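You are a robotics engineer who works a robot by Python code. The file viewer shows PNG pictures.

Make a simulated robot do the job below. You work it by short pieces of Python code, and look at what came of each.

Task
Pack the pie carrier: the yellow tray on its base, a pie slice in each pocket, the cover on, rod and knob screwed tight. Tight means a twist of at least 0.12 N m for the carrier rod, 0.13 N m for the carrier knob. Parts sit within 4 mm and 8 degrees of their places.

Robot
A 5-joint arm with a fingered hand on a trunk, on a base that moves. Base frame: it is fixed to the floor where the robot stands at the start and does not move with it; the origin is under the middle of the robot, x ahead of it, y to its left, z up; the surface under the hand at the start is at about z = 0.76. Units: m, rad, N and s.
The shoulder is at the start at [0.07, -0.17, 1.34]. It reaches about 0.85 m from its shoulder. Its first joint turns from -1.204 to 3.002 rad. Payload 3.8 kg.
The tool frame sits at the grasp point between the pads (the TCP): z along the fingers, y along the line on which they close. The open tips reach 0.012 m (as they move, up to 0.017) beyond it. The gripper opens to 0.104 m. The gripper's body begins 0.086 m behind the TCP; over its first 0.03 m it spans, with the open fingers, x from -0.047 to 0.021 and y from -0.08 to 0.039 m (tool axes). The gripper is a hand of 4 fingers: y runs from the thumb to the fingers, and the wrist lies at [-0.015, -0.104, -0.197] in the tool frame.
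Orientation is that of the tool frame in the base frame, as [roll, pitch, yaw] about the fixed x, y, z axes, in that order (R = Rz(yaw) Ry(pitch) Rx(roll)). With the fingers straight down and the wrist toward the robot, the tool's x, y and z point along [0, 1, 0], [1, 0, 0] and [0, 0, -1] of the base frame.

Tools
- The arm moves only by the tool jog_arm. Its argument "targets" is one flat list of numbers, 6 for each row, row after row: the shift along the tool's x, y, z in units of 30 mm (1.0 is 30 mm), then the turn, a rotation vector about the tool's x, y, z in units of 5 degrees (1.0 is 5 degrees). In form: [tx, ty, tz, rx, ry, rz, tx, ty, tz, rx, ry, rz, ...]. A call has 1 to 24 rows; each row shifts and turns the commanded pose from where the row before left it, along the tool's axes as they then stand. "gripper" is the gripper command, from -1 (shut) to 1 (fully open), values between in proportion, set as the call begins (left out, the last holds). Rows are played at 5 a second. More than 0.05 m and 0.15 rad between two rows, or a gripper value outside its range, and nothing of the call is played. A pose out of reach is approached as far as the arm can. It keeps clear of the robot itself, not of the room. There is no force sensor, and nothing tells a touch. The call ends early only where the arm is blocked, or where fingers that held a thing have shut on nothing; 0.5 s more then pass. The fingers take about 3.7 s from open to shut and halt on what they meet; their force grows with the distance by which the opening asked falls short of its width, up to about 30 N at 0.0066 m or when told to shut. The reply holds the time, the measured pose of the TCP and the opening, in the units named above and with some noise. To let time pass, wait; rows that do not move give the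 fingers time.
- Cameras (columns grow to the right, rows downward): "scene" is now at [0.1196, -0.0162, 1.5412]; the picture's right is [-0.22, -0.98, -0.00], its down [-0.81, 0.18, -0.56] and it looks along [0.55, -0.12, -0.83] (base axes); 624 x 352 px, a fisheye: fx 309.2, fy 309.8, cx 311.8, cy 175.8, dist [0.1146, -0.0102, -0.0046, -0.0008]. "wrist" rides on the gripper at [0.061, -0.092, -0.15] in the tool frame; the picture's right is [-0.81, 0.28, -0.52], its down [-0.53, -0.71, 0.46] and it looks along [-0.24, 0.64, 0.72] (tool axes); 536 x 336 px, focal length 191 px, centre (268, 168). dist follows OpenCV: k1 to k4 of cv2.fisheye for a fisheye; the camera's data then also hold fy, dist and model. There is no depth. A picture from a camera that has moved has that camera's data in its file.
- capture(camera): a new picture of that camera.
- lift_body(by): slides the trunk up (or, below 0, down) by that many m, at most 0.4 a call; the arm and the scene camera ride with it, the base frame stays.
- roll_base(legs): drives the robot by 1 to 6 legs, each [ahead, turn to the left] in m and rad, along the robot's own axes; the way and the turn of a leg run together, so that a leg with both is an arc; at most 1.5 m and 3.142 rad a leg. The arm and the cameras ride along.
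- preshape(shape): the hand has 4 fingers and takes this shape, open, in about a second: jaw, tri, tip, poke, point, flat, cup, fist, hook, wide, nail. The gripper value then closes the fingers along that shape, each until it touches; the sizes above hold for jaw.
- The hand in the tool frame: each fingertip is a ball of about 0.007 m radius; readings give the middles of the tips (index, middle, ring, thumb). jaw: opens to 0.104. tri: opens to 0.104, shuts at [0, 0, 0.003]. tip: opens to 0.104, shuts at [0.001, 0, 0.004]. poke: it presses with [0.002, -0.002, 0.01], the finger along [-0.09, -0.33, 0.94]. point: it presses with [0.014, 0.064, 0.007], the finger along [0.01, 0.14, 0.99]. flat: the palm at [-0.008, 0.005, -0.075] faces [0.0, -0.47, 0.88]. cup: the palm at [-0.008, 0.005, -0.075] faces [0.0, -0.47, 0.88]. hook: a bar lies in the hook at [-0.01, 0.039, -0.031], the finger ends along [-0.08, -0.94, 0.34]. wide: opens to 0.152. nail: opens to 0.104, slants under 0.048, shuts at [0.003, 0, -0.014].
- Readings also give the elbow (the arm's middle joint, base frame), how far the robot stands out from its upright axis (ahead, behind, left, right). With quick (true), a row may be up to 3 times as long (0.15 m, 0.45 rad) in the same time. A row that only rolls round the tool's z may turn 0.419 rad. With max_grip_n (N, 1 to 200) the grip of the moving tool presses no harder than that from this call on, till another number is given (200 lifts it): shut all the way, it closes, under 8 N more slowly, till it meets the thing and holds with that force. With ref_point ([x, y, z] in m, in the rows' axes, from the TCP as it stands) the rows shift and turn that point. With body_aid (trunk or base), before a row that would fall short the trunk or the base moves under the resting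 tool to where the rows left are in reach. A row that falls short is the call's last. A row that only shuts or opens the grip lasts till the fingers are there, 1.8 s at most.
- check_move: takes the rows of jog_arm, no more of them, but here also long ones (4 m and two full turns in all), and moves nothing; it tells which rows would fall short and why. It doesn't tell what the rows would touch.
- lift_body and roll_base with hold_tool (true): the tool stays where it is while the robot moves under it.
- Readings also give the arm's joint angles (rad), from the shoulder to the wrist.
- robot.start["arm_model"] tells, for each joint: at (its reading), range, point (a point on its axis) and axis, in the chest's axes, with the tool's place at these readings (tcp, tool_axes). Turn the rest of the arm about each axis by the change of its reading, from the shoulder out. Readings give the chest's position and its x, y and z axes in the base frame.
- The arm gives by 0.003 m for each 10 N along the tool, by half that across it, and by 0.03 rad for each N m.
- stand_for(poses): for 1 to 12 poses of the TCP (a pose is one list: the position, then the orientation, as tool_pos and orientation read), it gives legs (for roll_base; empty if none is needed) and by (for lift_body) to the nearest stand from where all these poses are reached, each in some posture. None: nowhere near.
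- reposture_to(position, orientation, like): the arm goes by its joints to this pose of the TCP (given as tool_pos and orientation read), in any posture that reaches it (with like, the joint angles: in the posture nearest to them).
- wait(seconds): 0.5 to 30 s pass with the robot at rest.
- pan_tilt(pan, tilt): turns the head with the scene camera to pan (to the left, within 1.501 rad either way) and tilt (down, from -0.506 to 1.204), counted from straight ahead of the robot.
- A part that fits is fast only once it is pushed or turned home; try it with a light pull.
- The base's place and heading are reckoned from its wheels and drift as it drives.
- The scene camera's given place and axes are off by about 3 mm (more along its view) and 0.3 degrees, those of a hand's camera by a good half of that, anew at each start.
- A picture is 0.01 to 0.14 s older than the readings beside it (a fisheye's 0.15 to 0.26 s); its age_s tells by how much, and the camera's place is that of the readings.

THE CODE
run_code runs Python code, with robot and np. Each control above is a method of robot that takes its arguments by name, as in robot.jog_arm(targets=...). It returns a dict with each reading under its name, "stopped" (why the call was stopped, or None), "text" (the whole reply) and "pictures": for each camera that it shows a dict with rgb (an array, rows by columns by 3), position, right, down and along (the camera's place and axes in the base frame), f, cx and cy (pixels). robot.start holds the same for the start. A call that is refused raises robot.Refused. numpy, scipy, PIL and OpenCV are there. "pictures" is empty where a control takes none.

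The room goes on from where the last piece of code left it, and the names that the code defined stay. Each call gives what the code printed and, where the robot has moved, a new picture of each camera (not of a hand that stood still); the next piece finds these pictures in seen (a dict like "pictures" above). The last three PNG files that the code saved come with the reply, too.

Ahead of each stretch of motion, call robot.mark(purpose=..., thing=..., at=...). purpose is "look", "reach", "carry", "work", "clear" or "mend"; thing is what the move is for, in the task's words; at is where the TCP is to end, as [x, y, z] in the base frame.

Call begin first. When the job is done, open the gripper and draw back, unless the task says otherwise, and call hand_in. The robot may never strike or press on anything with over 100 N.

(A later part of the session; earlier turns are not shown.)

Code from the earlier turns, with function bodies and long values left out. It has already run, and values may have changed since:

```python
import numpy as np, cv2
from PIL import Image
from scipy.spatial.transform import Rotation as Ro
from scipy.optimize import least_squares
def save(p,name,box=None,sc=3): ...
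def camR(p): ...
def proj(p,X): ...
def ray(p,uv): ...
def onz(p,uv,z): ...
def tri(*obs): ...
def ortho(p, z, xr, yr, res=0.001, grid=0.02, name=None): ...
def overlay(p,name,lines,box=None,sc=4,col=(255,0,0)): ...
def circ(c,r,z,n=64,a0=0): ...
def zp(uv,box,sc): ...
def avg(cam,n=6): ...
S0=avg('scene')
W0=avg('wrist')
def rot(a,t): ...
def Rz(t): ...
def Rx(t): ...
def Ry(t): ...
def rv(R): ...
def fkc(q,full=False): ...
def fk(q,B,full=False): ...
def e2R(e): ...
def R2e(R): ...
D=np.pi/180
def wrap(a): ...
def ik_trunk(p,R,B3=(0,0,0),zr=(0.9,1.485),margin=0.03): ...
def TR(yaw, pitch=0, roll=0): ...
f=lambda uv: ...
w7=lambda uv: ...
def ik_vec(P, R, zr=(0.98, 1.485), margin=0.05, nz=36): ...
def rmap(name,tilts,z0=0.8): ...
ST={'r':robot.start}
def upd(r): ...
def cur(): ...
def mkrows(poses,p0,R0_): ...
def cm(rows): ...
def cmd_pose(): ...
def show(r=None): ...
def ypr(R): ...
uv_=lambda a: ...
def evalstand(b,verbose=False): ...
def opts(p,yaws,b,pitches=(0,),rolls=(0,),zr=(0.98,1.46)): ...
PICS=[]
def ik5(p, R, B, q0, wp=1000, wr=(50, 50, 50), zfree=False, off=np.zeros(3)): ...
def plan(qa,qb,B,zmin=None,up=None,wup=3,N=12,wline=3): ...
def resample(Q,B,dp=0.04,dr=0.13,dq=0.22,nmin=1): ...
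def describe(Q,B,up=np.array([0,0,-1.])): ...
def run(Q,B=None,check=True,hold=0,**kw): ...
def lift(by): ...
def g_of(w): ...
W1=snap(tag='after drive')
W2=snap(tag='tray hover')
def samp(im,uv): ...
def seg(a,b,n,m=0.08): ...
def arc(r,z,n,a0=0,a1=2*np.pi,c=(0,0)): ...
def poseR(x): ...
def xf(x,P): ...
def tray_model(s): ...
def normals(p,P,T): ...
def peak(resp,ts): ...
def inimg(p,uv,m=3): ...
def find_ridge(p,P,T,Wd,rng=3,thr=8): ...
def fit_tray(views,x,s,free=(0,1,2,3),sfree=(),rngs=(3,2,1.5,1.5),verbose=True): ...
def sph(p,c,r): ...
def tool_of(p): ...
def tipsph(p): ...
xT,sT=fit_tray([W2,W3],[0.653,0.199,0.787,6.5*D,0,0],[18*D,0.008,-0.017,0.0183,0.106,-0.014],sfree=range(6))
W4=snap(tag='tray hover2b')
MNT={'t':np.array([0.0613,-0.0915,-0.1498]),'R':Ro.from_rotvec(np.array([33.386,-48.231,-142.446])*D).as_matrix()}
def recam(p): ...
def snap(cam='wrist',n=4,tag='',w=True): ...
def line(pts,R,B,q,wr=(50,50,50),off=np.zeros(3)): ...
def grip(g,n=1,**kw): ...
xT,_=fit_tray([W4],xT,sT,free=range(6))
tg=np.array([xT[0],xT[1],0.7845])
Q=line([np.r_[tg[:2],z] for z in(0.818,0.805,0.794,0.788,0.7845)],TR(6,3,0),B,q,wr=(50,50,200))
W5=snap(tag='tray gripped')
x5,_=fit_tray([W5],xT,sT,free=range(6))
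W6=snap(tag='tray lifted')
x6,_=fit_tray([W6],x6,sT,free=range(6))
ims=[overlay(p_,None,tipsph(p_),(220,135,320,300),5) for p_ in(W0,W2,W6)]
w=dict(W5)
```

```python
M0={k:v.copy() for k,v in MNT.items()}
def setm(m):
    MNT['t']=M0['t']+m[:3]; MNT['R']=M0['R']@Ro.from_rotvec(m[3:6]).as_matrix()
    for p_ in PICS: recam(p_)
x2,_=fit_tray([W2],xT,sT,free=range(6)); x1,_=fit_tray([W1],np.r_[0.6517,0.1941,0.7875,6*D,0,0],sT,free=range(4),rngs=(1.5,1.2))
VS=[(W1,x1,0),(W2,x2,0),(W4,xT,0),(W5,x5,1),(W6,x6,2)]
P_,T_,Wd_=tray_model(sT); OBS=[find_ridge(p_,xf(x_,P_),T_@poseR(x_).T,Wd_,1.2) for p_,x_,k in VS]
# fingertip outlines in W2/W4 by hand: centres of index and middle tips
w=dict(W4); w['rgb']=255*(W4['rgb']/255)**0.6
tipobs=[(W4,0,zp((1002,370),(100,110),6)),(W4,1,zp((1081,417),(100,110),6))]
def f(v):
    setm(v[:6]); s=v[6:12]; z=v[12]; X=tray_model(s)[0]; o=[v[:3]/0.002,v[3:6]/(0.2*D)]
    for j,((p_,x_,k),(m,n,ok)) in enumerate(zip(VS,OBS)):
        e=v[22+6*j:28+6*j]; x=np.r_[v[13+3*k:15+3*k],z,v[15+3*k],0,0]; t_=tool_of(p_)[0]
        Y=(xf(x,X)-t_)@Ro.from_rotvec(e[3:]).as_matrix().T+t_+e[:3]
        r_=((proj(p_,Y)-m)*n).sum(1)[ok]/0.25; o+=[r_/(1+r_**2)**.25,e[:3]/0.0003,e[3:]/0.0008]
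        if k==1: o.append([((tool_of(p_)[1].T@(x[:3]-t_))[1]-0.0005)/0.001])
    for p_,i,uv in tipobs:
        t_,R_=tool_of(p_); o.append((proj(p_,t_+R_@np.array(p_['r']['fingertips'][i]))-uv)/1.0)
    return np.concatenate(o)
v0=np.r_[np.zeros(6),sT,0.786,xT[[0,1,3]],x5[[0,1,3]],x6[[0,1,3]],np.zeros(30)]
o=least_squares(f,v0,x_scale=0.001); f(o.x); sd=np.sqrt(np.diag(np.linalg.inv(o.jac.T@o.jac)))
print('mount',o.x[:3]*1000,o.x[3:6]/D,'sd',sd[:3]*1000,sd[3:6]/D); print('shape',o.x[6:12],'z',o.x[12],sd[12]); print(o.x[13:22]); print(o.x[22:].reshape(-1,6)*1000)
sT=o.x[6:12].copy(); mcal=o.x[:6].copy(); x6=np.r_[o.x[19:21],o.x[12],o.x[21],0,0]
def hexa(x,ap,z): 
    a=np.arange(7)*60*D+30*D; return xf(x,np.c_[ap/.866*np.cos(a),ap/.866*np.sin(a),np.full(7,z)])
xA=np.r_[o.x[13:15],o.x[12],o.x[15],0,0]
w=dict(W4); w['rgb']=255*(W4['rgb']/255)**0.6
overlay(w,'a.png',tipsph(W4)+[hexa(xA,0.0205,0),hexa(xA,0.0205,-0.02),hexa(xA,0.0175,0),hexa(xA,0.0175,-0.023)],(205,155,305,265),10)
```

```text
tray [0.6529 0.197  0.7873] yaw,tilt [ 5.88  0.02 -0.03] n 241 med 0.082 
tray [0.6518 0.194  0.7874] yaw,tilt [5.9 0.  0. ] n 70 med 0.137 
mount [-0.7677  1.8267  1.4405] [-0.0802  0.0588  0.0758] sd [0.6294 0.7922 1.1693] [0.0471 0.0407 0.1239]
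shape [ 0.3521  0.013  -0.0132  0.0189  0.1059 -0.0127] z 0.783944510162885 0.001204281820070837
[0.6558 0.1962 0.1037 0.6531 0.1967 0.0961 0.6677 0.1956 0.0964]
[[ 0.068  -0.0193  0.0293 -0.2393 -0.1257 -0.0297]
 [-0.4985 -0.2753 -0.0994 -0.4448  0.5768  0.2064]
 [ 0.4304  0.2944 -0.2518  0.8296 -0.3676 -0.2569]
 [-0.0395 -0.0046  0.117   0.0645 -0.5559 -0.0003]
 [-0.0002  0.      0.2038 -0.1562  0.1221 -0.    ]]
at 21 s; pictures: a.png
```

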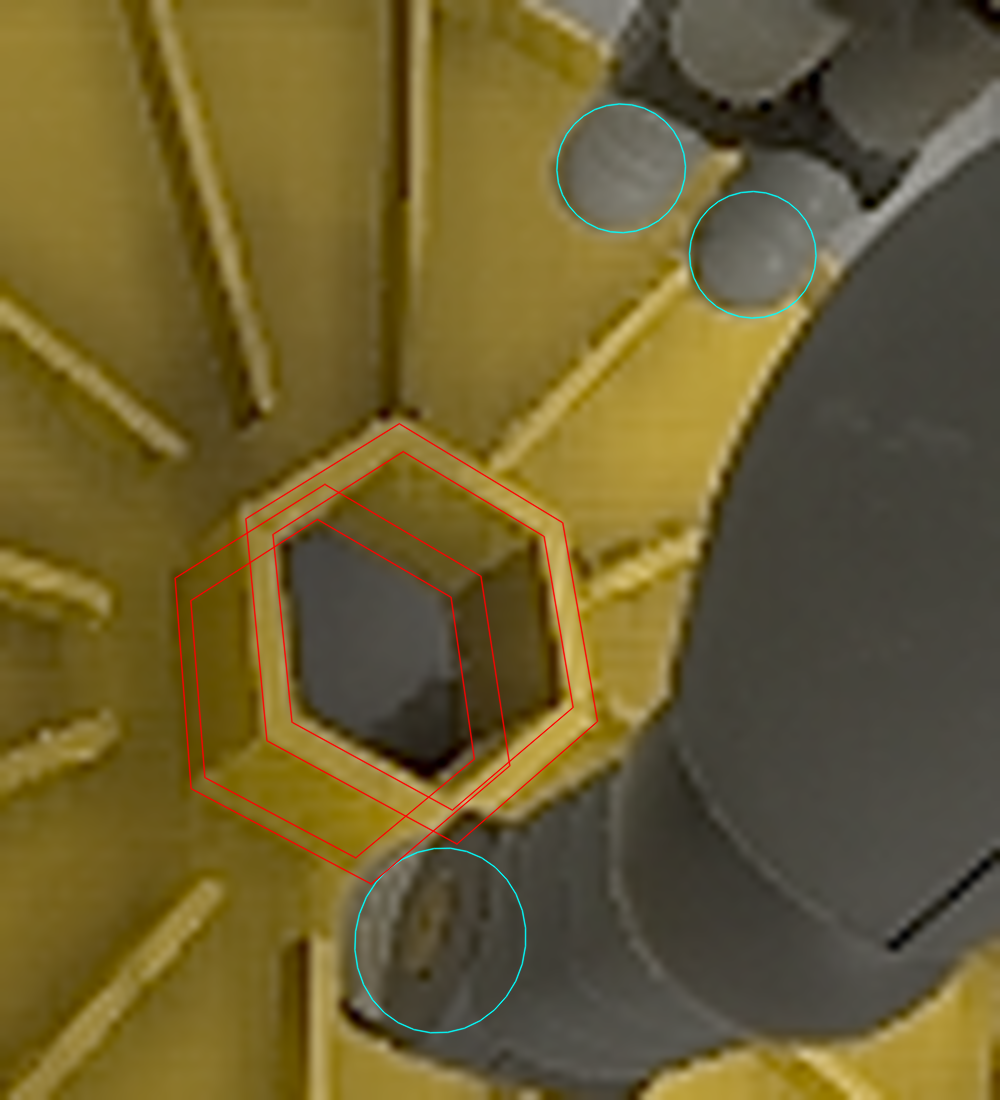

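```python
q,B,p,R=cur(); print(q,B,p)
tg=np.array([x6[0],x6[1],0.7795])
opts(tg,(5.5,),B[:3],(1,2,3),(-2,-1,0,1,2))
```

```text
[ 0.857  0.621  0.4   -0.764  0.682] [-0.1492 -0.0962  1.1501  1.3949] [0.6536 0.1958 0.9644]
    5.5 1 -2 [([1.07, 0.72, 0.81, -1.4, 0.49], 0.989), ([0.94, 0.67, 0.59, -1.08, 0.58], 1.12)]
    5.5 1 -1 [([0.94, 0.66, 0.5, -0.98, 0.6], 1.145)]
    5.5 1 0 [([0.96, 0.65, 0.41, -0.9, 0.6], 1.161)]
    5.5 1 1 [([0.98, 0.65, 0.32, -0.82, 0.6], 1.172)]
    5.5 1 2 [([1.02, 0.65, 0.23, -0.75, 0.59], 1.179)]
    5.5 2 -2 [([1.05, 0.72, 0.84, -1.4, 0.49], 0.987), ([0.91, 0.67, 0.64, -1.09, 0.6], 1.118)]
    5.5 2 -1 [([0.91, 0.66, 0.55, -0.99, 0.62], 1.144)]
    5.5 2 0 [([0.92, 0.65, 0.46, -0.9, 0.62], 1.163)]
    5.5 2 1 [([0.94, 0.65, 0.37, -0.83, 0.62], 1.176)]
    5.5 2 2 [([0.98, 0.64, 0.28, -0.76, 0.62], 1.184)]
    5.5 3 -2 [([1.03, 0.73, 0.87, -1.4, 0.5], 0.985), ([0.88, 0.68, 0.69, -1.11, 0.61], 1.113)]
    5.5 3 -1 [([0.88, 0.66, 0.6, -1.0, 0.63], 1.142)]
    5.5 3 0 [([0.89, 0.65, 0.52, -0.92, 0.64], 1.162)]
    5.5 3 1 [([0.9, 0.65, 0.43, -0.84, 0.64], 1.177)]
    5.5 3 2 [([0.93, 0.64, 0.34, -0.77, 0.64], 1.188)]
at 21 s; pictures: none, as the robot has not moved
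```

```python
robot.mark(purpose='mend',thing='yellow tray',at=[float(v) for v in tg])
qg,zg=max(ik_trunk(tg,TR(5.5,2,0),B[:3]),key=lambda t:t[1])
run(resample(np.linspace(q,qg,4),B,nmin=2),gripper=g_of(0.056))
lift(zg+0.025-cur()[1][3])
W7=snap(tag='tray hover3'); show()
x7,_=fit_tray([W7],x6,sT,free=range(6))
overlay(W7,'a.png',[P_[None] for P_ in xf(x7,tray_model(sT)[0])]+tipsph(W7),(110,90,350,336),4)
```

```text
t 22.1 stopped: None | pos [0.6693, 0.1951, 1.0107] ypr [5.39 2.21 0.11] w 0.0512 q [ 0.918  0.653  0.457 -0.899  0.625] B [-0.1491 -0.0963  1.1501  1.3949]
  err mm [ 1.5 -0.5 -1.2] deg [ 0.14 -0.19 -0.1 ]
t 25.0 stopped: None | pos [0.6689, 0.1953, 0.8055] ypr [5.39 2.21 0.11] w 0.054 q [ 0.92   0.654  0.457 -0.897  0.625] B [-0.1507 -0.0954  1.1501  1.1893]
t 25.6 stopped: None | pos [0.6694, 0.1952, 0.8043] ypr [5.39 2.21 0.11] w 0.054 q [ 0.918  0.653  0.457 -0.897  0.625] B [-0.1506 -0.0954  1.1501  1.1893]
tray [0.6691 0.1974 0.7834] yaw,tilt [ 5.66  0.19 -0.03] n 186 med 0.075
at 26 s; pictures: scene, wrist, a.png
```

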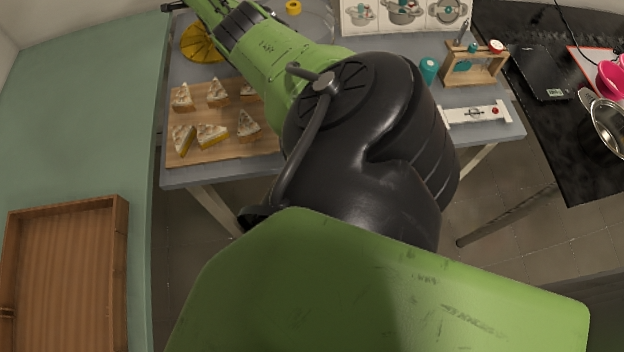

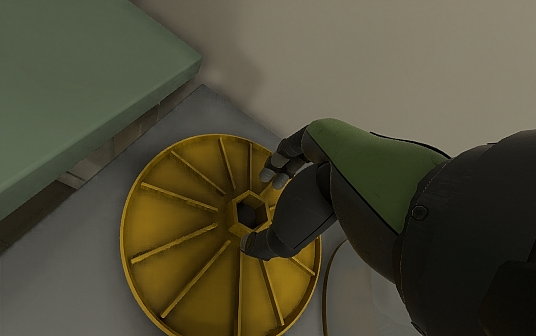

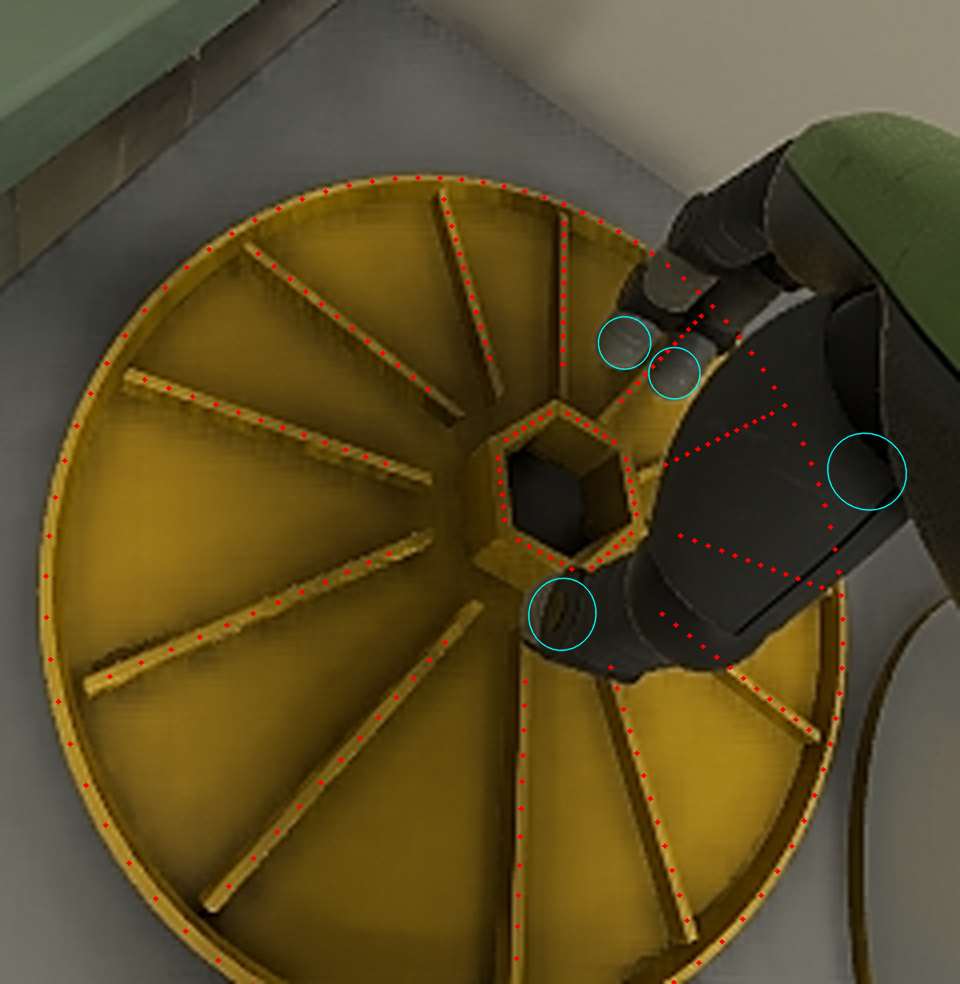

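```python
q,B,p,R=cur(); pc,Rc=cmd_pose(); print(pc-p)
tg=np.array([x7[0],x7[1],0.7790])
Q=line([np.r_[tg[:2],z] for z in(0.798,0.788,0.782,0.779)],TR(5.6,2.2,0),B,q,wr=(50,50,200)); describe(Q,B); print(ypr(fk(Q[-1],B)[1]))
run(Q)
W8=snap(tag='tray down'); show()
x8,_=fit_tray([W8],x7,sT,free=range(6)); print(x8[:3]-tool_of(W8)[0],ST['r']['fingertips'])
```

```text
[-0.0014  0.      0.0004]
[ 0.95  0.65  0.38 -0.83  0.62] tcp [0.669 0.197 0.798] ypr [6. 2. 1.] tilt 3 wrist [0.56 0.17 0.99] elbow [0.32 0.03 1.06]
[ 0.95  0.64  0.33 -0.77  0.63] tcp [0.669 0.197 0.788] ypr [6. 3. 2.] tilt 3 wrist [0.56 0.16 0.98] elbow [0.32 0.03 1.06]
[ 0.95  0.64  0.31 -0.74  0.63] tcp [0.669 0.197 0.782] ypr [6. 3. 2.] tilt 4 wrist [0.56 0.16 0.97] elbow [0.32 0.03 1.06]
[ 0.95  0.64  0.3  -0.72  0.64] tcp [0.668 0.197 0.779] ypr [6. 3. 3.] tilt 4 wrist [0.56 0.16 0.97] elbow [0.32 0.03 1.06]
[5.5705 3.4417 2.7282]
t 26.8 stopped: None | pos [0.6699, 0.1967, 0.7809] ypr [5.23 3.41 2.87] w 0.0547 q [ 0.949  0.642  0.304 -0.73   0.642] B [-0.1505 -0.0954  1.15    1.1884]
  err mm [ 1.5 -0.3  1.6] deg [ 0.14  0.04 -0.34]
t 27.3 stopped: None | pos [0.67, 0.1969, 0.7812] ypr [5.39 3.52 2.87] w 0.0557 q [ 0.948  0.642  0.309 -0.731  0.642] B [-0.1506 -0.0955  1.15    1.1882]
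tray [0.6686 0.1968 0.7832] yaw,tilt [5.65 0.08 0.  ] n 181 med 0.094 
[-0.0014 -0.0001  0.002 ] [[0.0081, 0.0351, 0.0042], [-0.0084, 0.0356, 0.0041], [-0.0251, -0.0074, -0.0547], [-0.0002, -0.0361, 0.0032]]
at 27 s; pictures: scene, wrist
```

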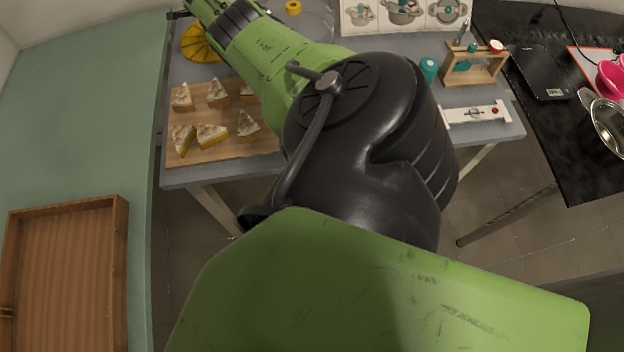

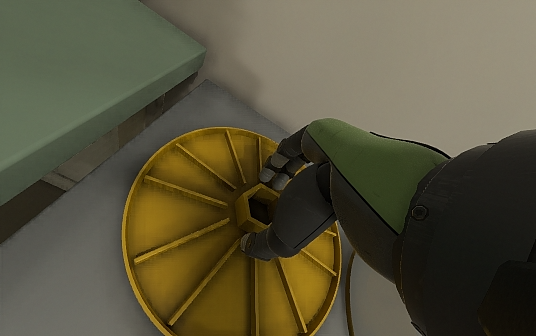

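```python
pc,Rc=cmd_pose(); q,B,p,R=cur()
Q=line([pc+[-0.0012,0,-0.003]],Rc,B,q,wr=(50,50,200)); print(ypr(fk(Q[-1],B)[1]))
run(Q,hold=4,gripper=-1,max_grip_n=12)
W9=snap(tag='tray grip2'); show()
x9,_=fit_tray([W9],x8,sT,free=range(6)); print(x9[:3]-tool_of(W9)[0],ST['r']['fingertips'])
w=dict(W9); w['rgb']=255*(W9['rgb']/255)**0.6
save(w,'c.png',(225,155,305,260),8)
```

```text
[5.5606 3.4458 2.7046]
t 28.7 stopped: None | pos [0.6696, 0.1978, 0.7796] ypr [5.39 3.24 3.16] w 0.0384 q [ 0.963  0.641  0.276 -0.712  0.637] B [-0.1507 -0.0957  1.1501  1.1882]
  err mm [2.3 0.8 3.5] deg [ 0.43  0.25 -0.14]
t 29.2 stopped: None | pos [0.6686, 0.1956, 0.7797] ypr [5.39 3.24 3.16] w 0.0359 q [ 0.96   0.639  0.281 -0.716  0.641] B [-0.1509 -0.0956  1.1501  1.1882]
tray [0.6677 0.1951 0.7839] yaw,tilt [5.84 0.11 0.09] n 175 med 0.096 
[-0.0009 -0.0005  0.0042] [[0.0086, 0.0248, 0.0041], [-0.0085, 0.025, 0.0042], [-0.0255, -0.0061, -0.0601], [0.0, -0.0262, 0.0036]]
at 29 s; pictures: scene, wrist, c.png
```

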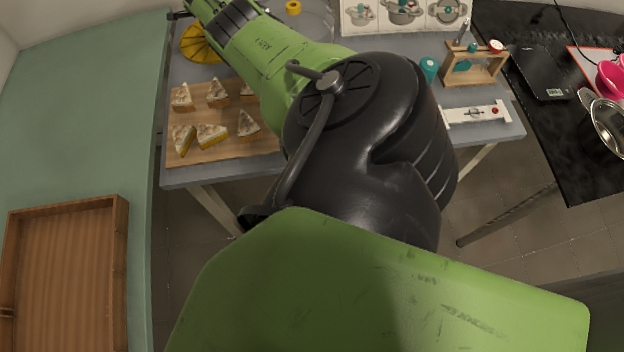

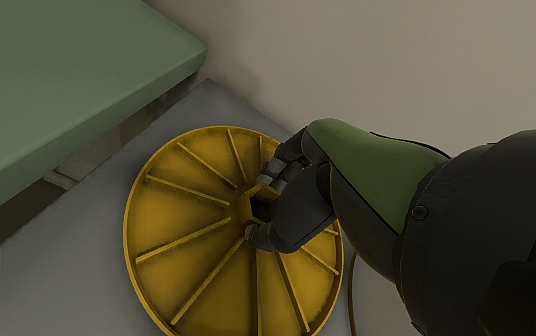

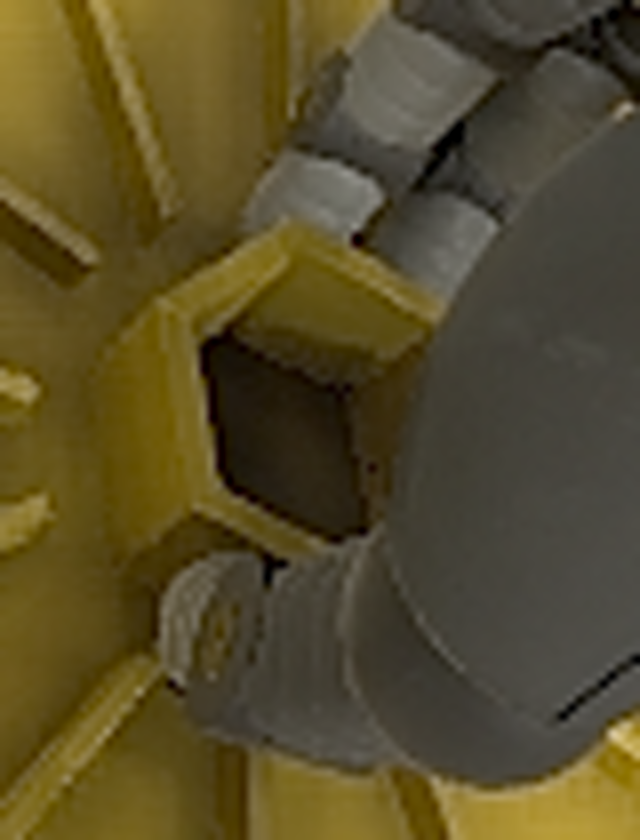

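```python
lib9=r'''
def to_tool(x,p):
    t,R=tool_of(p); return R.T@(x[:3]-t),R.T@poseR(x)
def mk_x(t,R):
    z=R[:,2]; ax=np.cross([0,0,1],z); s=np.linalg.norm(ax); w=ax/(s+1e-12)*np.arctan2(s,z[2]); Y=Ro.from_rotvec(w).as_matrix().T@R
    return np.r_[t,np.arctan2(Y[1,0],Y[0,0]),w[:2]]
def from_tool(G,p):
    t,R=tool_of(p); return mk_x(t+R@G[0],R@G[1])
def gam(p,g=0.6):
    w=dict(p); w['rgb']=255*(np.asarray(p['rgb'],float)/255)**g; return w
'''
open('lib9.py','w').write(lib9); exec(lib9)
G9=to_tool(x9,W9); print(G9)
robot.mark(purpose='carry',thing='yellow tray',at=[0.384,-0.150,0.795])
lift(0.025)
W10=snap(tag='tray lifted'); show(); print(ST['r']['fingertips'])
x10,_=fit_tray([W10],from_tool(G9,W10),sT,free=range(6),rngs=(6,4,3,2,1.5)); G10=to_tool(x10,W10); print(G10)
```

```text
(array([-0.0002, -0.0007, -0.0042]), array([[ 0.0047,  0.9986,  0.0529],
       [ 0.9983, -0.0078,  0.0579],
       [ 0.0582,  0.0525, -0.9969]]))
t 30.2 stopped: None | pos [0.6685, 0.1965, 0.8] ypr [5.24 3.24 2.75] w 0.0356 q [ 0.946  0.639  0.3   -0.724  0.646] B [-0.149  -0.0939  1.1502  1.2126]
t 30.7 stopped: None | pos [0.6687, 0.1973, 0.8005] ypr [5.24 3.24 2.75] w 0.0356 q [ 0.946  0.639  0.3   -0.726  0.644] B [-0.1495 -0.0941  1.1501  1.2126]
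[[0.0086, 0.0248, 0.0041], [-0.0085, 0.025, 0.0042], [-0.0247, -0.0054, -0.0651], [0.0, -0.0262, 0.0036]]
tray [0.6678 0.1971 0.8042] yaw,tilt [ 5.92 -0.59  0.03] n 175 med 0.101 
(array([ 0.    , -0.0007, -0.0038]), array([[ 0.009 ,  0.9983,  0.0582],
       [ 0.9982, -0.0124,  0.0579],
       [ 0.0585,  0.0576, -0.9966]]))
at 31 s; pictures: scene, wrist
```

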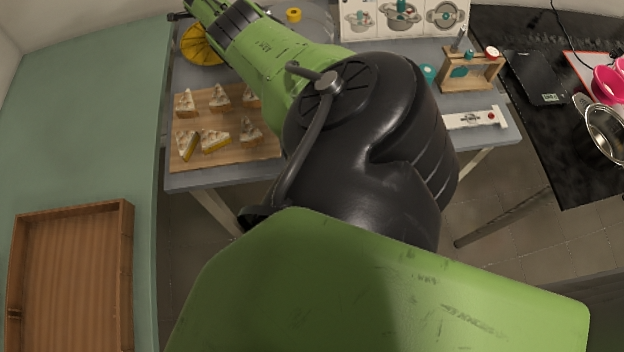

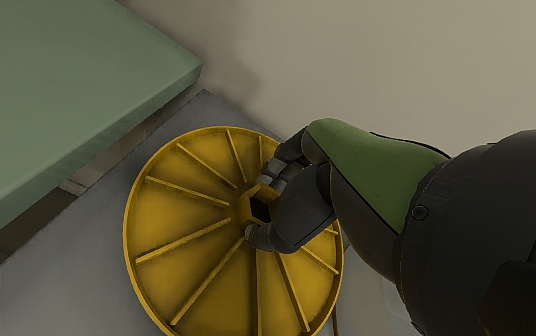

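```python
lib10=r'''
def chan(p,c):
    return np.asarray(p['rgb'],float)@np.array(c,float)
def find_edge(p,P,T,sign=0,rng=3,thr=8,c=(.33,.33,.33),g=None,d=0.7):
    # sign>0: brighter on the left of the tangent as seen from above (inside of a ccw loop)
    uv,n=normals(p,P,T); g=chan(p,c) if g is None else g; ts=np.arange(-rng,rng+.01,.2)
    U=uv[:,None]+ts[None,:,None]*n[:,None]; tt=np.c_[-n[:,1],n[:,0]][:,None]; o=d*n[:,None]
    e=sum(samp(g,U+o+k*tt)-samp(g,U-o+k*tt) for k in(-1,0,1))/3
    t,b,ok=peak(e*sign if sign else abs(e),ts); m=uv+t[:,None]*n
    return m,n,ok&(b>thr)&inimg(p,m)
def fit_gen(views,model,x0,free,rngs=(4,2.5,1.5),name='',mask=None,**kw):
    x=np.array(x0,float); free=list(free)
    for rng in rngs:
        obs=[]
        for p in views:
            m,n,ok=find_edge(p,*model(x),rng=rng,**kw)
            if mask: ok&=mask(p,m,n)
            obs.append((m,n,ok))
        def f(v):
            x[free]=v; X=model(x)[0]
            return np.concatenate([((proj(p,X)-m)*n).sum(1)[ok] for p,(m,n,ok) in zip(views,obs)])
        o=least_squares(f,x[free],loss='soft_l1',f_scale=0.25,x_scale=0.001); e=f(o.x)
    if name: print(name,x.round(4),'n',len(e),'med',np.median(abs(e)).round(3))
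    return x
m_circ=lambda x: arc(x[3],x[2],120,c=x[:2])
def m_hex(x,ks=range(6)):
    P=[];T=[]
    for k in ks:
        Rk=Rz(x[4]+k*60*D); a,b=seg([x[3],-x[3]*.577,0],[x[3],x[3]*.577,0],8,0.18); P.append(a@Rk.T+x[:3]);T.append(b@Rk.T)
    return np.vstack(P),np.vstack(T)
'''
open('lib10.py','w').write(lib10); exec(lib10)
for z in (0.762,0.766,0.77):
    for p_ in (W0,S0): xb=fit_gen([p_],m_circ,[0.386,-0.162,z,0.121],(0,1,3),name='outer',rngs=(6,3,1.5),sign=1,thr=25)
for z in (0.786,0.79,0.794):
    for p_ in (W0,S0): xh=fit_gen([p_],lambda x:m_hex(x,(0,1,2,5)),np.r_[onz(p_,proj(p_,np.array([0.385,-0.160,0.794])),z),0.0155,32*D],(0,1,3,4),name='hex',rngs=(2.5,1.5),sign=-1); print(xh[4]/D)
x0s,_=fit_tray([W0],np.r_[0.659,0.180,0.7865,5*D,0,0],sT,free=range(4))
x0s[2]=0.7837; x0s,_=fit_tray([W0],x0s+[0.002,0.003,0,0,0,0],sT,free=(0,1,3))
def hexm(x): return hexa(np.r_[x[:3],x[4],0,0],x[3],0)
ortho(W0,0.766,(0.255,0.515),(-0.29,-0.03),0.00025,0.02,'a.png')
```

```text
outer [ 0.3879 -0.1601  0.762   0.1222] n 103 med 0.054
outer [ 0.388  -0.1639  0.762   0.1218] n 120 med 0.11
outer [ 0.387  -0.161   0.766   0.1209] n 103 med 0.054
outer [ 0.3866 -0.1631  0.766   0.1211] n 120 med 0.11
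outer [ 0.3862 -0.1619  0.77    0.1196] n 103 med 0.054
outer [ 0.3852 -0.1624  0.77    0.1205] n 120 med 0.11
hex [ 0.3865 -0.1612  0.786   0.0156  0.5821] n 32 med 0.071
33.35444384705456
hex [ 0.3846 -0.1621  0.786   0.0173  0.5057] n 32 med 0.11
28.974090480707183
hex [ 0.3855 -0.1621  0.79    0.0154  0.5833] n 32 med 0.067
33.423119832616166
hex [ 0.3832 -0.1613  0.79    0.0172  0.5058] n 32 med 0.114
28.98287632046771
hex [ 0.3846 -0.1631  0.794   0.0152  0.5853] n 32 med 0.056
33.532621133769034
hex [ 0.3818 -0.1605  0.794   0.0171  0.5057] n 32 med 0.117
28.973854720506907
tray [0.6623 0.1827 0.7816] yaw,tilt [5. 0. 0.] n 122 med 0.118 
tray [0.6603 0.1803 0.7837] yaw,tilt [5.02 0.   0.  ] n 123 med 0.133
at 31 s; pictures: a.png
```

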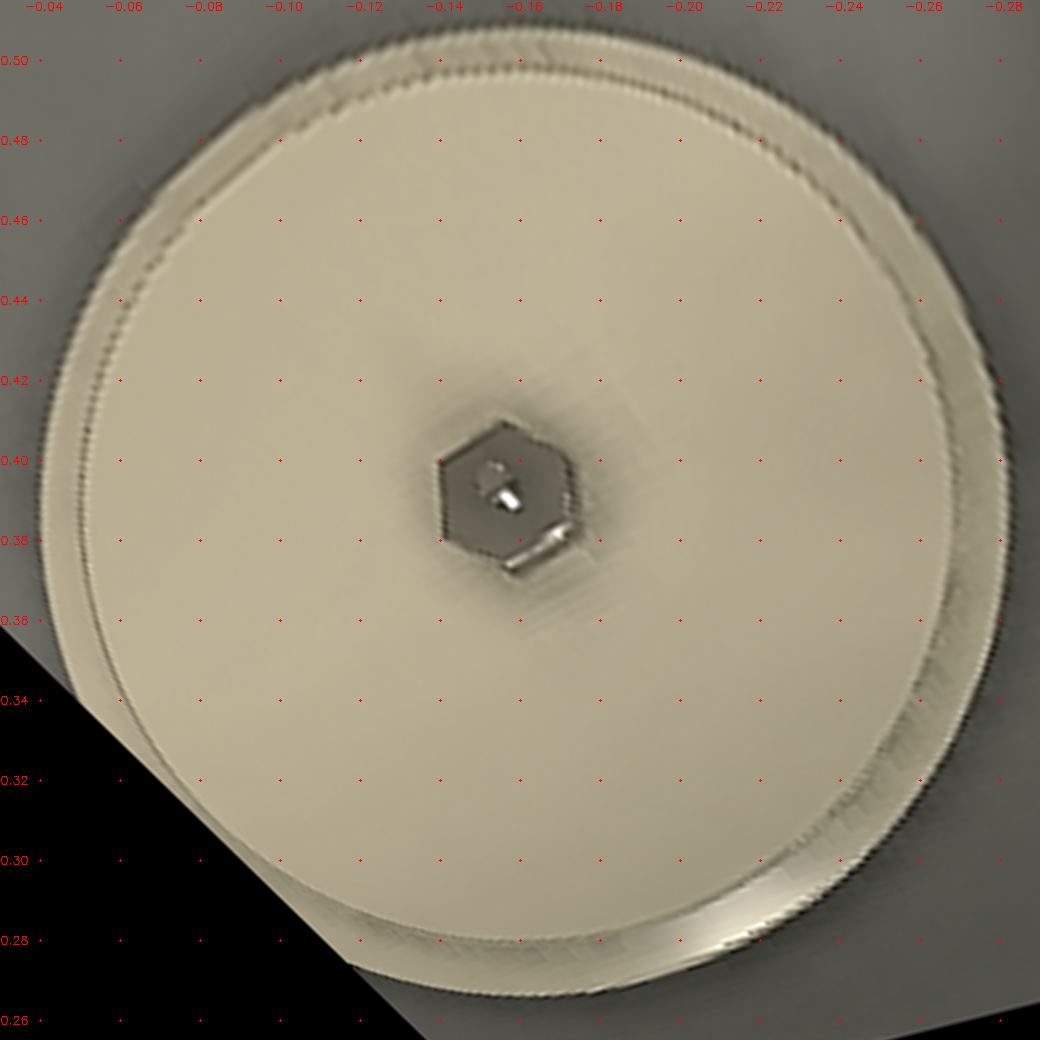

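```python
def tool_for(x,G):
    R=poseR(x)@G[1].T; return x[:3]-R@G[0],R
xP=np.array([0.3874,-0.1504,0.7945,-25.7*D,0,0])
q,B,p,R=cur(); tp,Rp=tool_for(xP,G10); print(tp,ypr(Rp)); sol=ik_trunk(tp,Rp,B[:3]); print(sol)
qp,zpl=sol[0]; B2=B.copy(); B2[3]=zpl+0.04
up=G10[1][:,2]
def zmin(a): return 0.83+0.09*np.clip(np.hypot(a[0]-0.387,a[1]+0.15)/0.12,0,1)
Qc=resample(plan(q,qp,B2,zmin=zmin,up=up,wup=5),B2,dp=0.033); describe(Qc,B2,up)
```

```text
[ 0.3883 -0.1506  0.7908] [-26.4106   3.3194   3.3436]
[(array([-0.8462,  0.9244,  1.8642, -1.2412,  2.2774]), 1.3265828448069452)]
[ 0.88  0.63  0.41 -0.79  0.7 ] tcp [0.662 0.198 0.949] ypr [4. 3. 3.] tilt 1 wrist [0.55 0.17 1.14] elbow [0.31 0.03 1.21]
[ 0.74  0.63  0.62 -0.91  0.82] tcp [0.645 0.195 0.94 ] ypr [1. 3. 3.] tilt 0 wrist [0.53 0.17 1.13] elbow [0.3  0.01 1.18]
[ 0.6   0.63  0.84 -1.03  0.94] tcp [0.622 0.188 0.932] ypr [-1.  3.  3.] tilt 0 wrist [0.51 0.16 1.12] elbow [ 0.29 -0.02  1.16]
[ 0.46  0.63  1.05 -1.14  1.05] tcp [0.594 0.176 0.927] ypr [-3.  3.  3.] tilt 0 wrist [0.48 0.16 1.12] elbow [ 0.28 -0.05  1.13]
[ 0.34  0.64  1.23 -1.24  1.14] tcp [0.565 0.163 0.923] ypr [-5.  3.  3.] tilt 0 wrist [0.45 0.15 1.11] elbow [ 0.27 -0.07  1.12]
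[ 0.23  0.65  1.39 -1.33  1.23] tcp [0.536 0.149 0.921] ypr [-7.  3.  3.] tilt 0 wrist [0.42 0.14 1.11] elbow [ 0.26 -0.1   1.11]
[ 0.13  0.66  1.53 -1.41  1.31] tcp [0.508 0.132 0.92 ] ypr [-8.  3.  3.] tilt 0 wrist [0.39 0.12 1.11] elbow [ 0.25 -0.13  1.11]
[ 0.03  0.68  1.66 -1.47  1.39] tcp [0.481 0.115 0.92 ] ypr [-9.  3.  3.] tilt 0 wrist [0.36 0.11 1.11] elbow [ 0.24 -0.15  1.1 ]
[-0.06  0.69  1.78 -1.53  1.46] tcp [0.455 0.096 0.92 ] ypr [-11.   4.   3.] tilt 0 wrist [0.34 0.09 1.11] elbow [ 0.24 -0.18  1.1 ]
[-0.16  0.72  1.89 -1.58  1.55] tcp [0.431 0.075 0.921] ypr [-12.   4.   3.] tilt 0 wrist [0.31 0.07 1.11] elbow [ 0.23 -0.2   1.11]
[-0.27  0.75  1.99 -1.61  1.64] tcp [0.409 0.052 0.922] ypr [-13.   4.   4.] tilt 1 wrist [0.29 0.05 1.11] elbow [ 0.23 -0.23  1.12]
[-0.38  0.79  2.08 -1.63  1.74] tcp [0.39  0.026 0.923] ypr [-14.   4.   4.] tilt 1 wrist [0.27 0.03 1.11] elbow [ 0.23 -0.25  1.13]
[-0.51  0.85  2.14 -1.62  1.87] tcp [ 0.376 -0.003  0.921] ypr [-15.   5.   4.] tilt 2 wrist [0.25 0.   1.11] elbow [ 0.23 -0.28  1.16]
[-0.61  0.9   2.15 -1.59  1.98] tcp [ 0.371 -0.033  0.912] ypr [-17.   5.   3.] tilt 2 wrist [ 0.25 -0.02  1.1 ] elbow [ 0.24 -0.3   1.18]
[-0.7   0.93  2.12 -1.53  2.07] tcp [ 0.371 -0.061  0.897] ypr [-19.   5.   3.] tilt 2 wrist [ 0.25 -0.05  1.08] elbow [ 0.24 -0.31  1.19]
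[-0.76  0.94  2.06 -1.46  2.15] tcp [ 0.374 -0.087  0.878] ypr [-21.   5.   3.] tilt 2 wrist [ 0.25 -0.07  1.06] elbow [ 0.24 -0.32  1.2 ]
[-0.8   0.93  1.99 -1.37  2.21] tcp [ 0.379 -0.112  0.858] ypr [-23.   4.   3.] tilt 1 wrist [ 0.26 -0.09  1.05] elbow [ 0.23 -0.32  1.2 ]
[-0.83  0.93  1.91 -1.29  2.26] tcp [ 0.385 -0.138  0.84 ] ypr [-25.   4.   3.] tilt 0 wrist [ 0.27 -0.11  1.03] elbow [ 0.23 -0.33  1.21]
[-0.85  0.92  1.86 -1.24  2.28] tcp [ 0.388 -0.151  0.831] ypr [-26.   3.   3.] tilt 0 wrist [ 0.27 -0.12  1.02] elbow [ 0.23 -0.33  1.21]
at 31 s; pictures: none, as the robot has not moved
```

```python
r=lift(B2[3]-B[3])
if not r['stopped']:
    r=run(Qc)
    W11=snap(tag='tray over base'); show(); print(ST['r']['fingertips'])
    x11,_=fit_tray([W11],from_tool(G10,W11),sT,free=range(6),rngs=(6,4,3,2,1.5)); G11=to_tool(x11,W11); print(G11)
    overlay(W11,'a.png',[P_[None] for P_ in xf(x11,tray_model(sT)[0])]+[(circ(xP,0.121,0.766),(0,255,0)),(hexm(np.r_[xP[:2],0.785,0.0156,xP[3]]),(0,255,0))],(70,90,350,336),5)
```

```text
t 33.0 stopped: None | pos [0.6673, 0.1968, 0.9539] ypr [5.24 3.24 2.7 ] w 0.0356 q [ 0.937  0.639  0.311 -0.731  0.649] B [-0.1492 -0.0947  1.1501  1.3662]
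t 37.4 stopped: None | pos [0.3884, -0.1519, 0.8304] ypr [-26.24   3.18   3.21] w 0.0344 q [-0.846  0.923  1.861 -1.237  2.274] B [-0.1497 -0.0952  1.1501  1.3673]
  err mm [-0.4 -0.5 -0.3] deg [-0.05  0.2   0.17]
t 37.9 stopped: None | pos [0.3884, -0.1516, 0.8305] ypr [-26.24   3.18   3.21] w 0.0344 q [-0.845  0.923  1.862 -1.237  2.272] B [-0.1497 -0.0953  1.1501  1.3673]
[[0.0088, 0.0241, 0.004], [-0.0097, 0.0247, 0.0043], [-0.0252, -0.0038, -0.0661], [-0.0009, -0.0283, 0.0029]]
tray [ 0.3868 -0.1515  0.834 ] yaw,tilt [-25.25  -0.15  -0.17] n 179 med 0.101 
(array([-0.0004, -0.0012, -0.0036]), array([[ 0.0143,  0.9983,  0.057 ],
       [ 0.9985, -0.0173,  0.0516],
       [ 0.0525,  0.0562, -0.997 ]]))
at 38 s; pictures: scene, wrist, a.png
```

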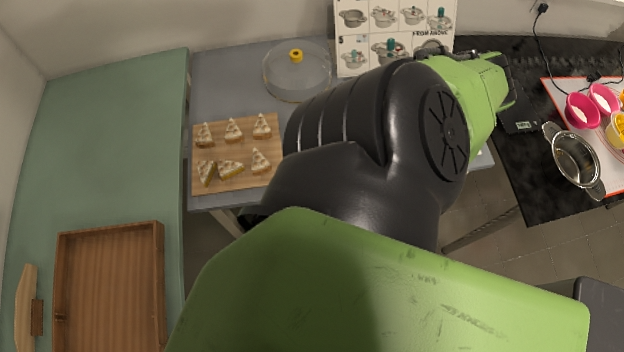

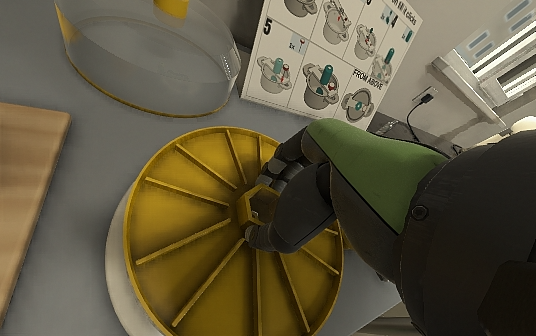

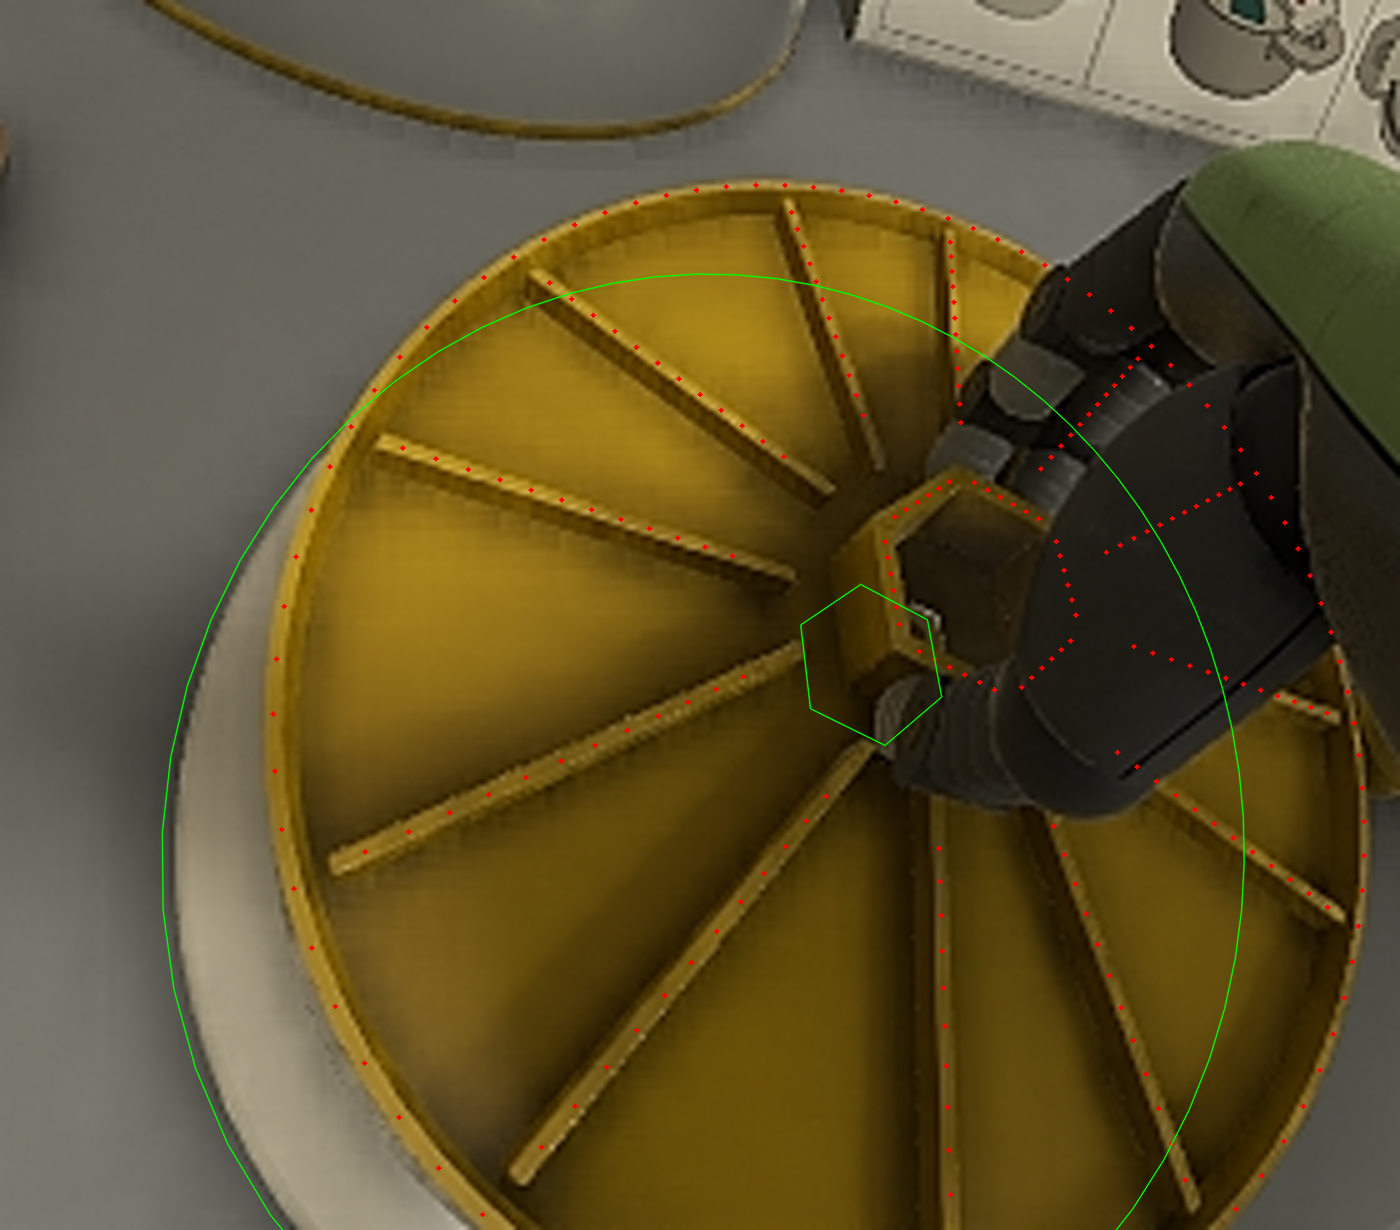

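```python
def notyellow(p,m,n):
    im=np.asarray(p['rgb'],float); ok=np.ones(len(m),bool)
    for k in(-3,3): ok&=(samp(im[...,0],m+k*n)<1.5*samp(im[...,2],m+k*n))&(samp(im[...,1],m+k*n)>45)
    return ok
for z,r_ in ((0.764,0.1215),(0.766,0.1209),(0.768,0.1203)):
    xb=fit_gen([W11],m_circ,[0.386,-0.152,z,r_],(0,1),name='outer',rngs=(3,2,1.5),sign=1,thr=25,mask=notyellow)
xb=fit_gen([W11],m_circ,[0.386,-0.152,0.766,0.1209],(0,1,3),name='outer r free',rngs=(3,2,1.5),sign=1,thr=25,mask=notyellow)
xb=fit_gen([W11],m_circ,[0.386,-0.152,0.766,0.1209],(0,1),rngs=(3,2,1.5),sign=1,thr=25,mask=notyellow)
overlay(gam(W11,0.5),'a.png',[(hexm(np.r_[xb[:2],0.785,0.0156,xP[3]]),(0,255,0)),hexa(x11,0.0173,-0.0235),hexa(x11,0.0173,0)],(225,170,295,250),12)
```

```text
outer [ 0.388  -0.1523  0.764   0.1215] n 18 med 0.071
outer [ 0.3875 -0.152   0.766   0.1209] n 18 med 0.074
outer [ 0.3871 -0.1516  0.768   0.1203] n 18 med 0.068
outer r free [ 0.3876 -0.1523  0.766   0.1212] n 18 med 0.071
at 38 s; pictures: a.png
```

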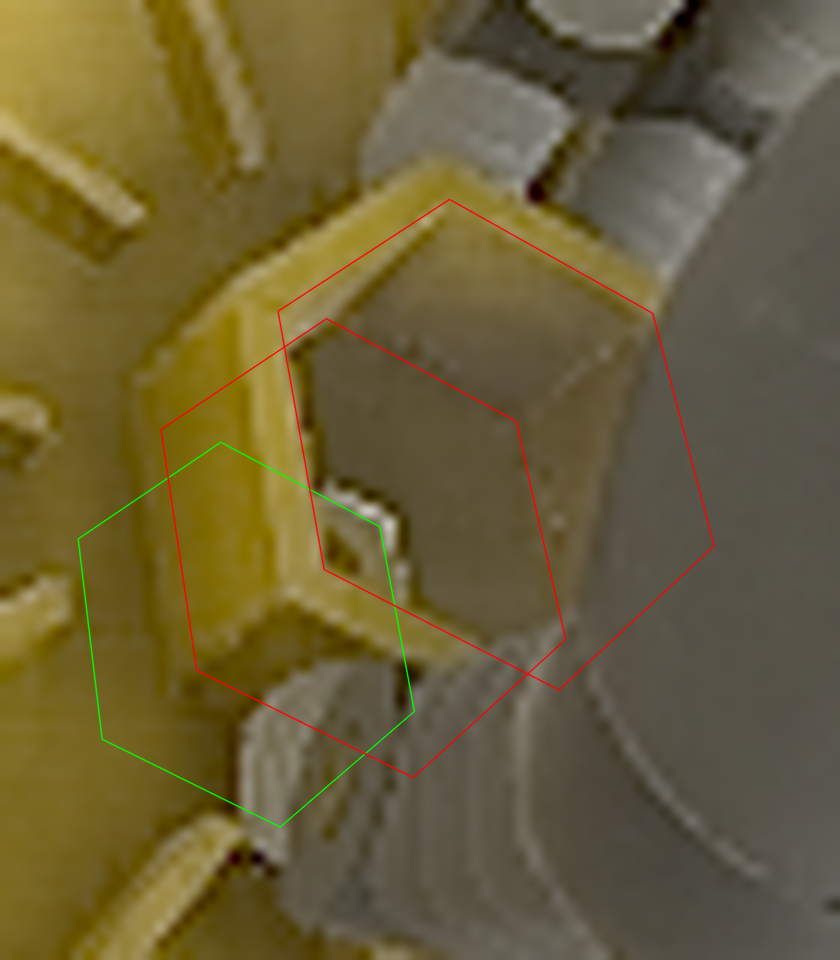

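```python
robot.mark(purpose='carry',thing='yellow tray',at=[0.3884,-0.1516,0.793])
lift(-0.018)
W12=snap(tag='tray over base2'); show(); print(ST['r']['fingertips'])
x12,_=fit_tray([W12],from_tool(G11,W12),sT,free=range(6),rngs=(4,3,2,1.5)); G12=to_tool(x12,W12); print(G12[0])
for z,r_ in ((0.766,0.1209),(0.770,0.1196)):
    xb=fit_gen([W12],m_circ,[0.387,-0.152,z,r_],(0,1),name='outer',rngs=(3,2,1.5),sign=1,thr=25,mask=notyellow)
overlay(gam(W12,0.5),'a.png',[(hexm(np.r_[xb[:2],0.789,0.0155,xP[3]]),(0,255,0)),hexa(x12,0.0173,-0.0235),hexa(x12,0.0173,0)],(225,170,295,250),12)
```

```text
t 38.9 stopped: None | pos [0.3883, -0.1532, 0.8128] ypr [-26.34   3.18   3.1 ] w 0.0344 q [-0.841  0.918  1.855 -1.236  2.265] B [-0.1491 -0.0954  1.1501  1.3517]
t 39.4 stopped: None | pos [0.3888, -0.1533, 0.8123] ypr [-26.3    3.18   3.27] w 0.0344 q [-0.84   0.916  1.854 -1.232  2.265] B [-0.1489 -0.0954  1.1501  1.3517]
[[0.0088, 0.0241, 0.004], [-0.0097, 0.0247, 0.0043], [-0.0252, -0.0038, -0.0661], [-0.0009, -0.0283, 0.0029]]
tray [ 0.3872 -0.1532  0.8158] yaw,tilt [-25.3   -0.09  -0.19] n 178 med 0.108 
[-0.0004 -0.0012 -0.0036]
outer [ 0.3878 -0.1533  0.766   0.1209] n 22 med 0.117
outer [ 0.3867 -0.1527  0.77    0.1196] n 22 med 0.051
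at 39 s; pictures: scene, wrist, a.png
```

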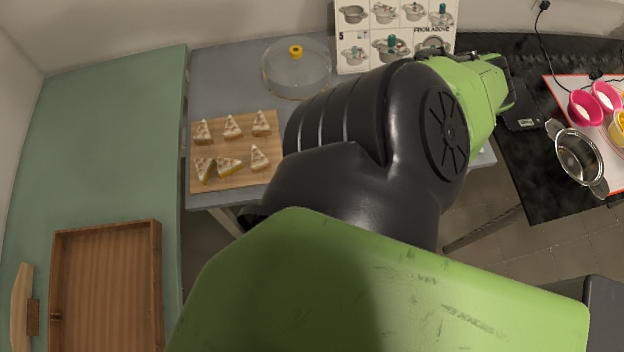

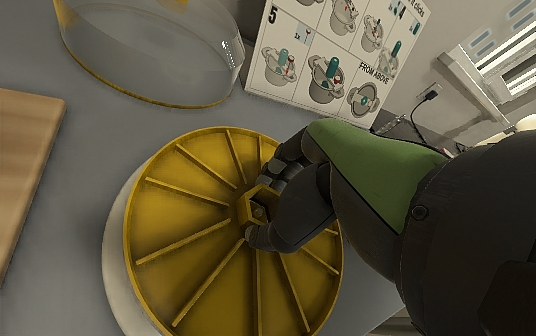

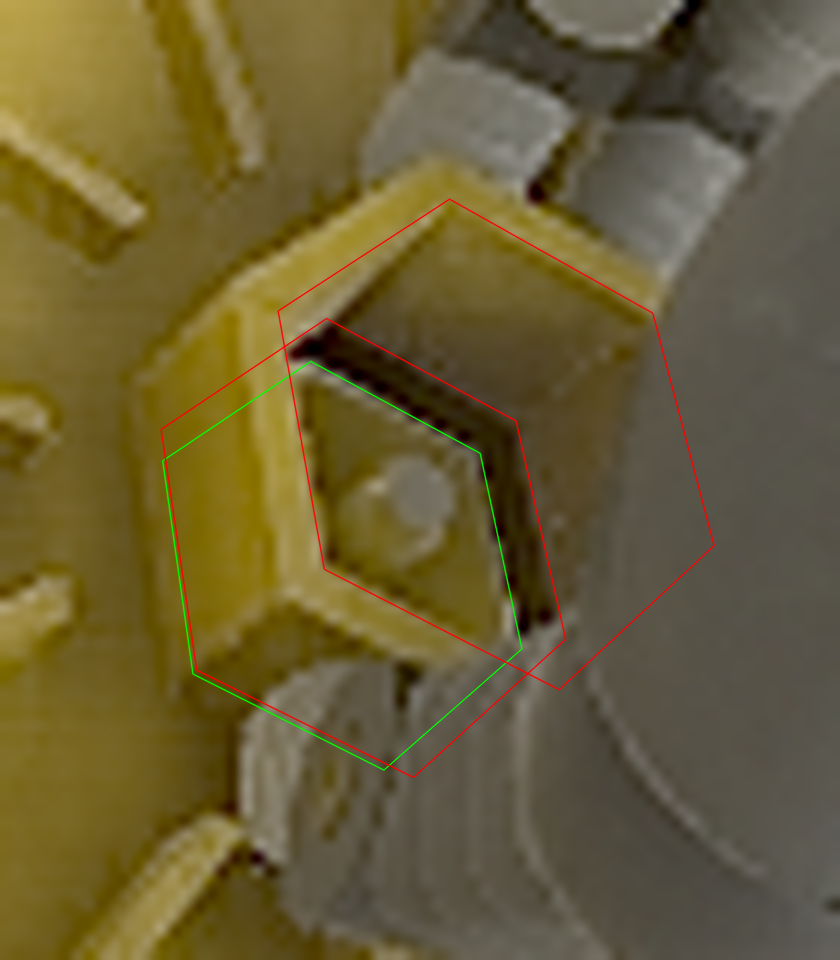

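```python
lift(-0.0205)
W13=snap(tag='tray on base'); show(); print(ST['r']['fingertips'],cmd_pose()[0])
x13,_=fit_tray([W13],from_tool(G12,W13),sT,free=range(6),rngs=(4,3,2,1.5)); G13=to_tool(x13,W13); print(G13[0])
xb=fit_gen([W13],m_circ,[0.387,-0.152,0.77,0.1196],(0,1),name='outer',rngs=(3,2,1.5),sign=1,thr=25,mask=notyellow)
overlay(gam(W13,0.5),'a.png',[(hexm(np.r_[xb[:2],0.789,0.0155,xP[3]]),(0,255,0)),hexa(x13,0.0173,0)],(225,170,295,250),10)
save(W13,'b.png',(80,100,360,336),4)
```

```text
t 40.2 stopped: None | pos [0.3871, -0.1518, 0.7971] ypr [-26.32   3.41   3.39] w 0.036 q [-0.846  0.923  1.866 -1.241  2.276] B [-0.1521 -0.0961  1.15    1.3317]
t 40.8 stopped: None | pos [0.3869, -0.1518, 0.7971] ypr [-26.43   3.41   3.39] w 0.036 q [-0.846  0.923  1.868 -1.241  2.278] B [-0.1522 -0.0963  1.15    1.3316]
[[0.0085, 0.0254, 0.0039], [-0.0085, 0.0258, 0.0042], [-0.0252, -0.0038, -0.0661], [-0.0012, -0.0255, 0.0026]] [ 0.3883 -0.1518  0.792 ]
tray [ 0.3869 -0.1524  0.8022] yaw,tilt [-25.37  -0.06  -0.05] n 169 med 0.095 
[-0.0002  0.0006 -0.0051]
outer [ 0.3876 -0.1522  0.77    0.1196] n 27 med 0.091
at 41 s; pictures: scene, wrist, a.png, b.png
```

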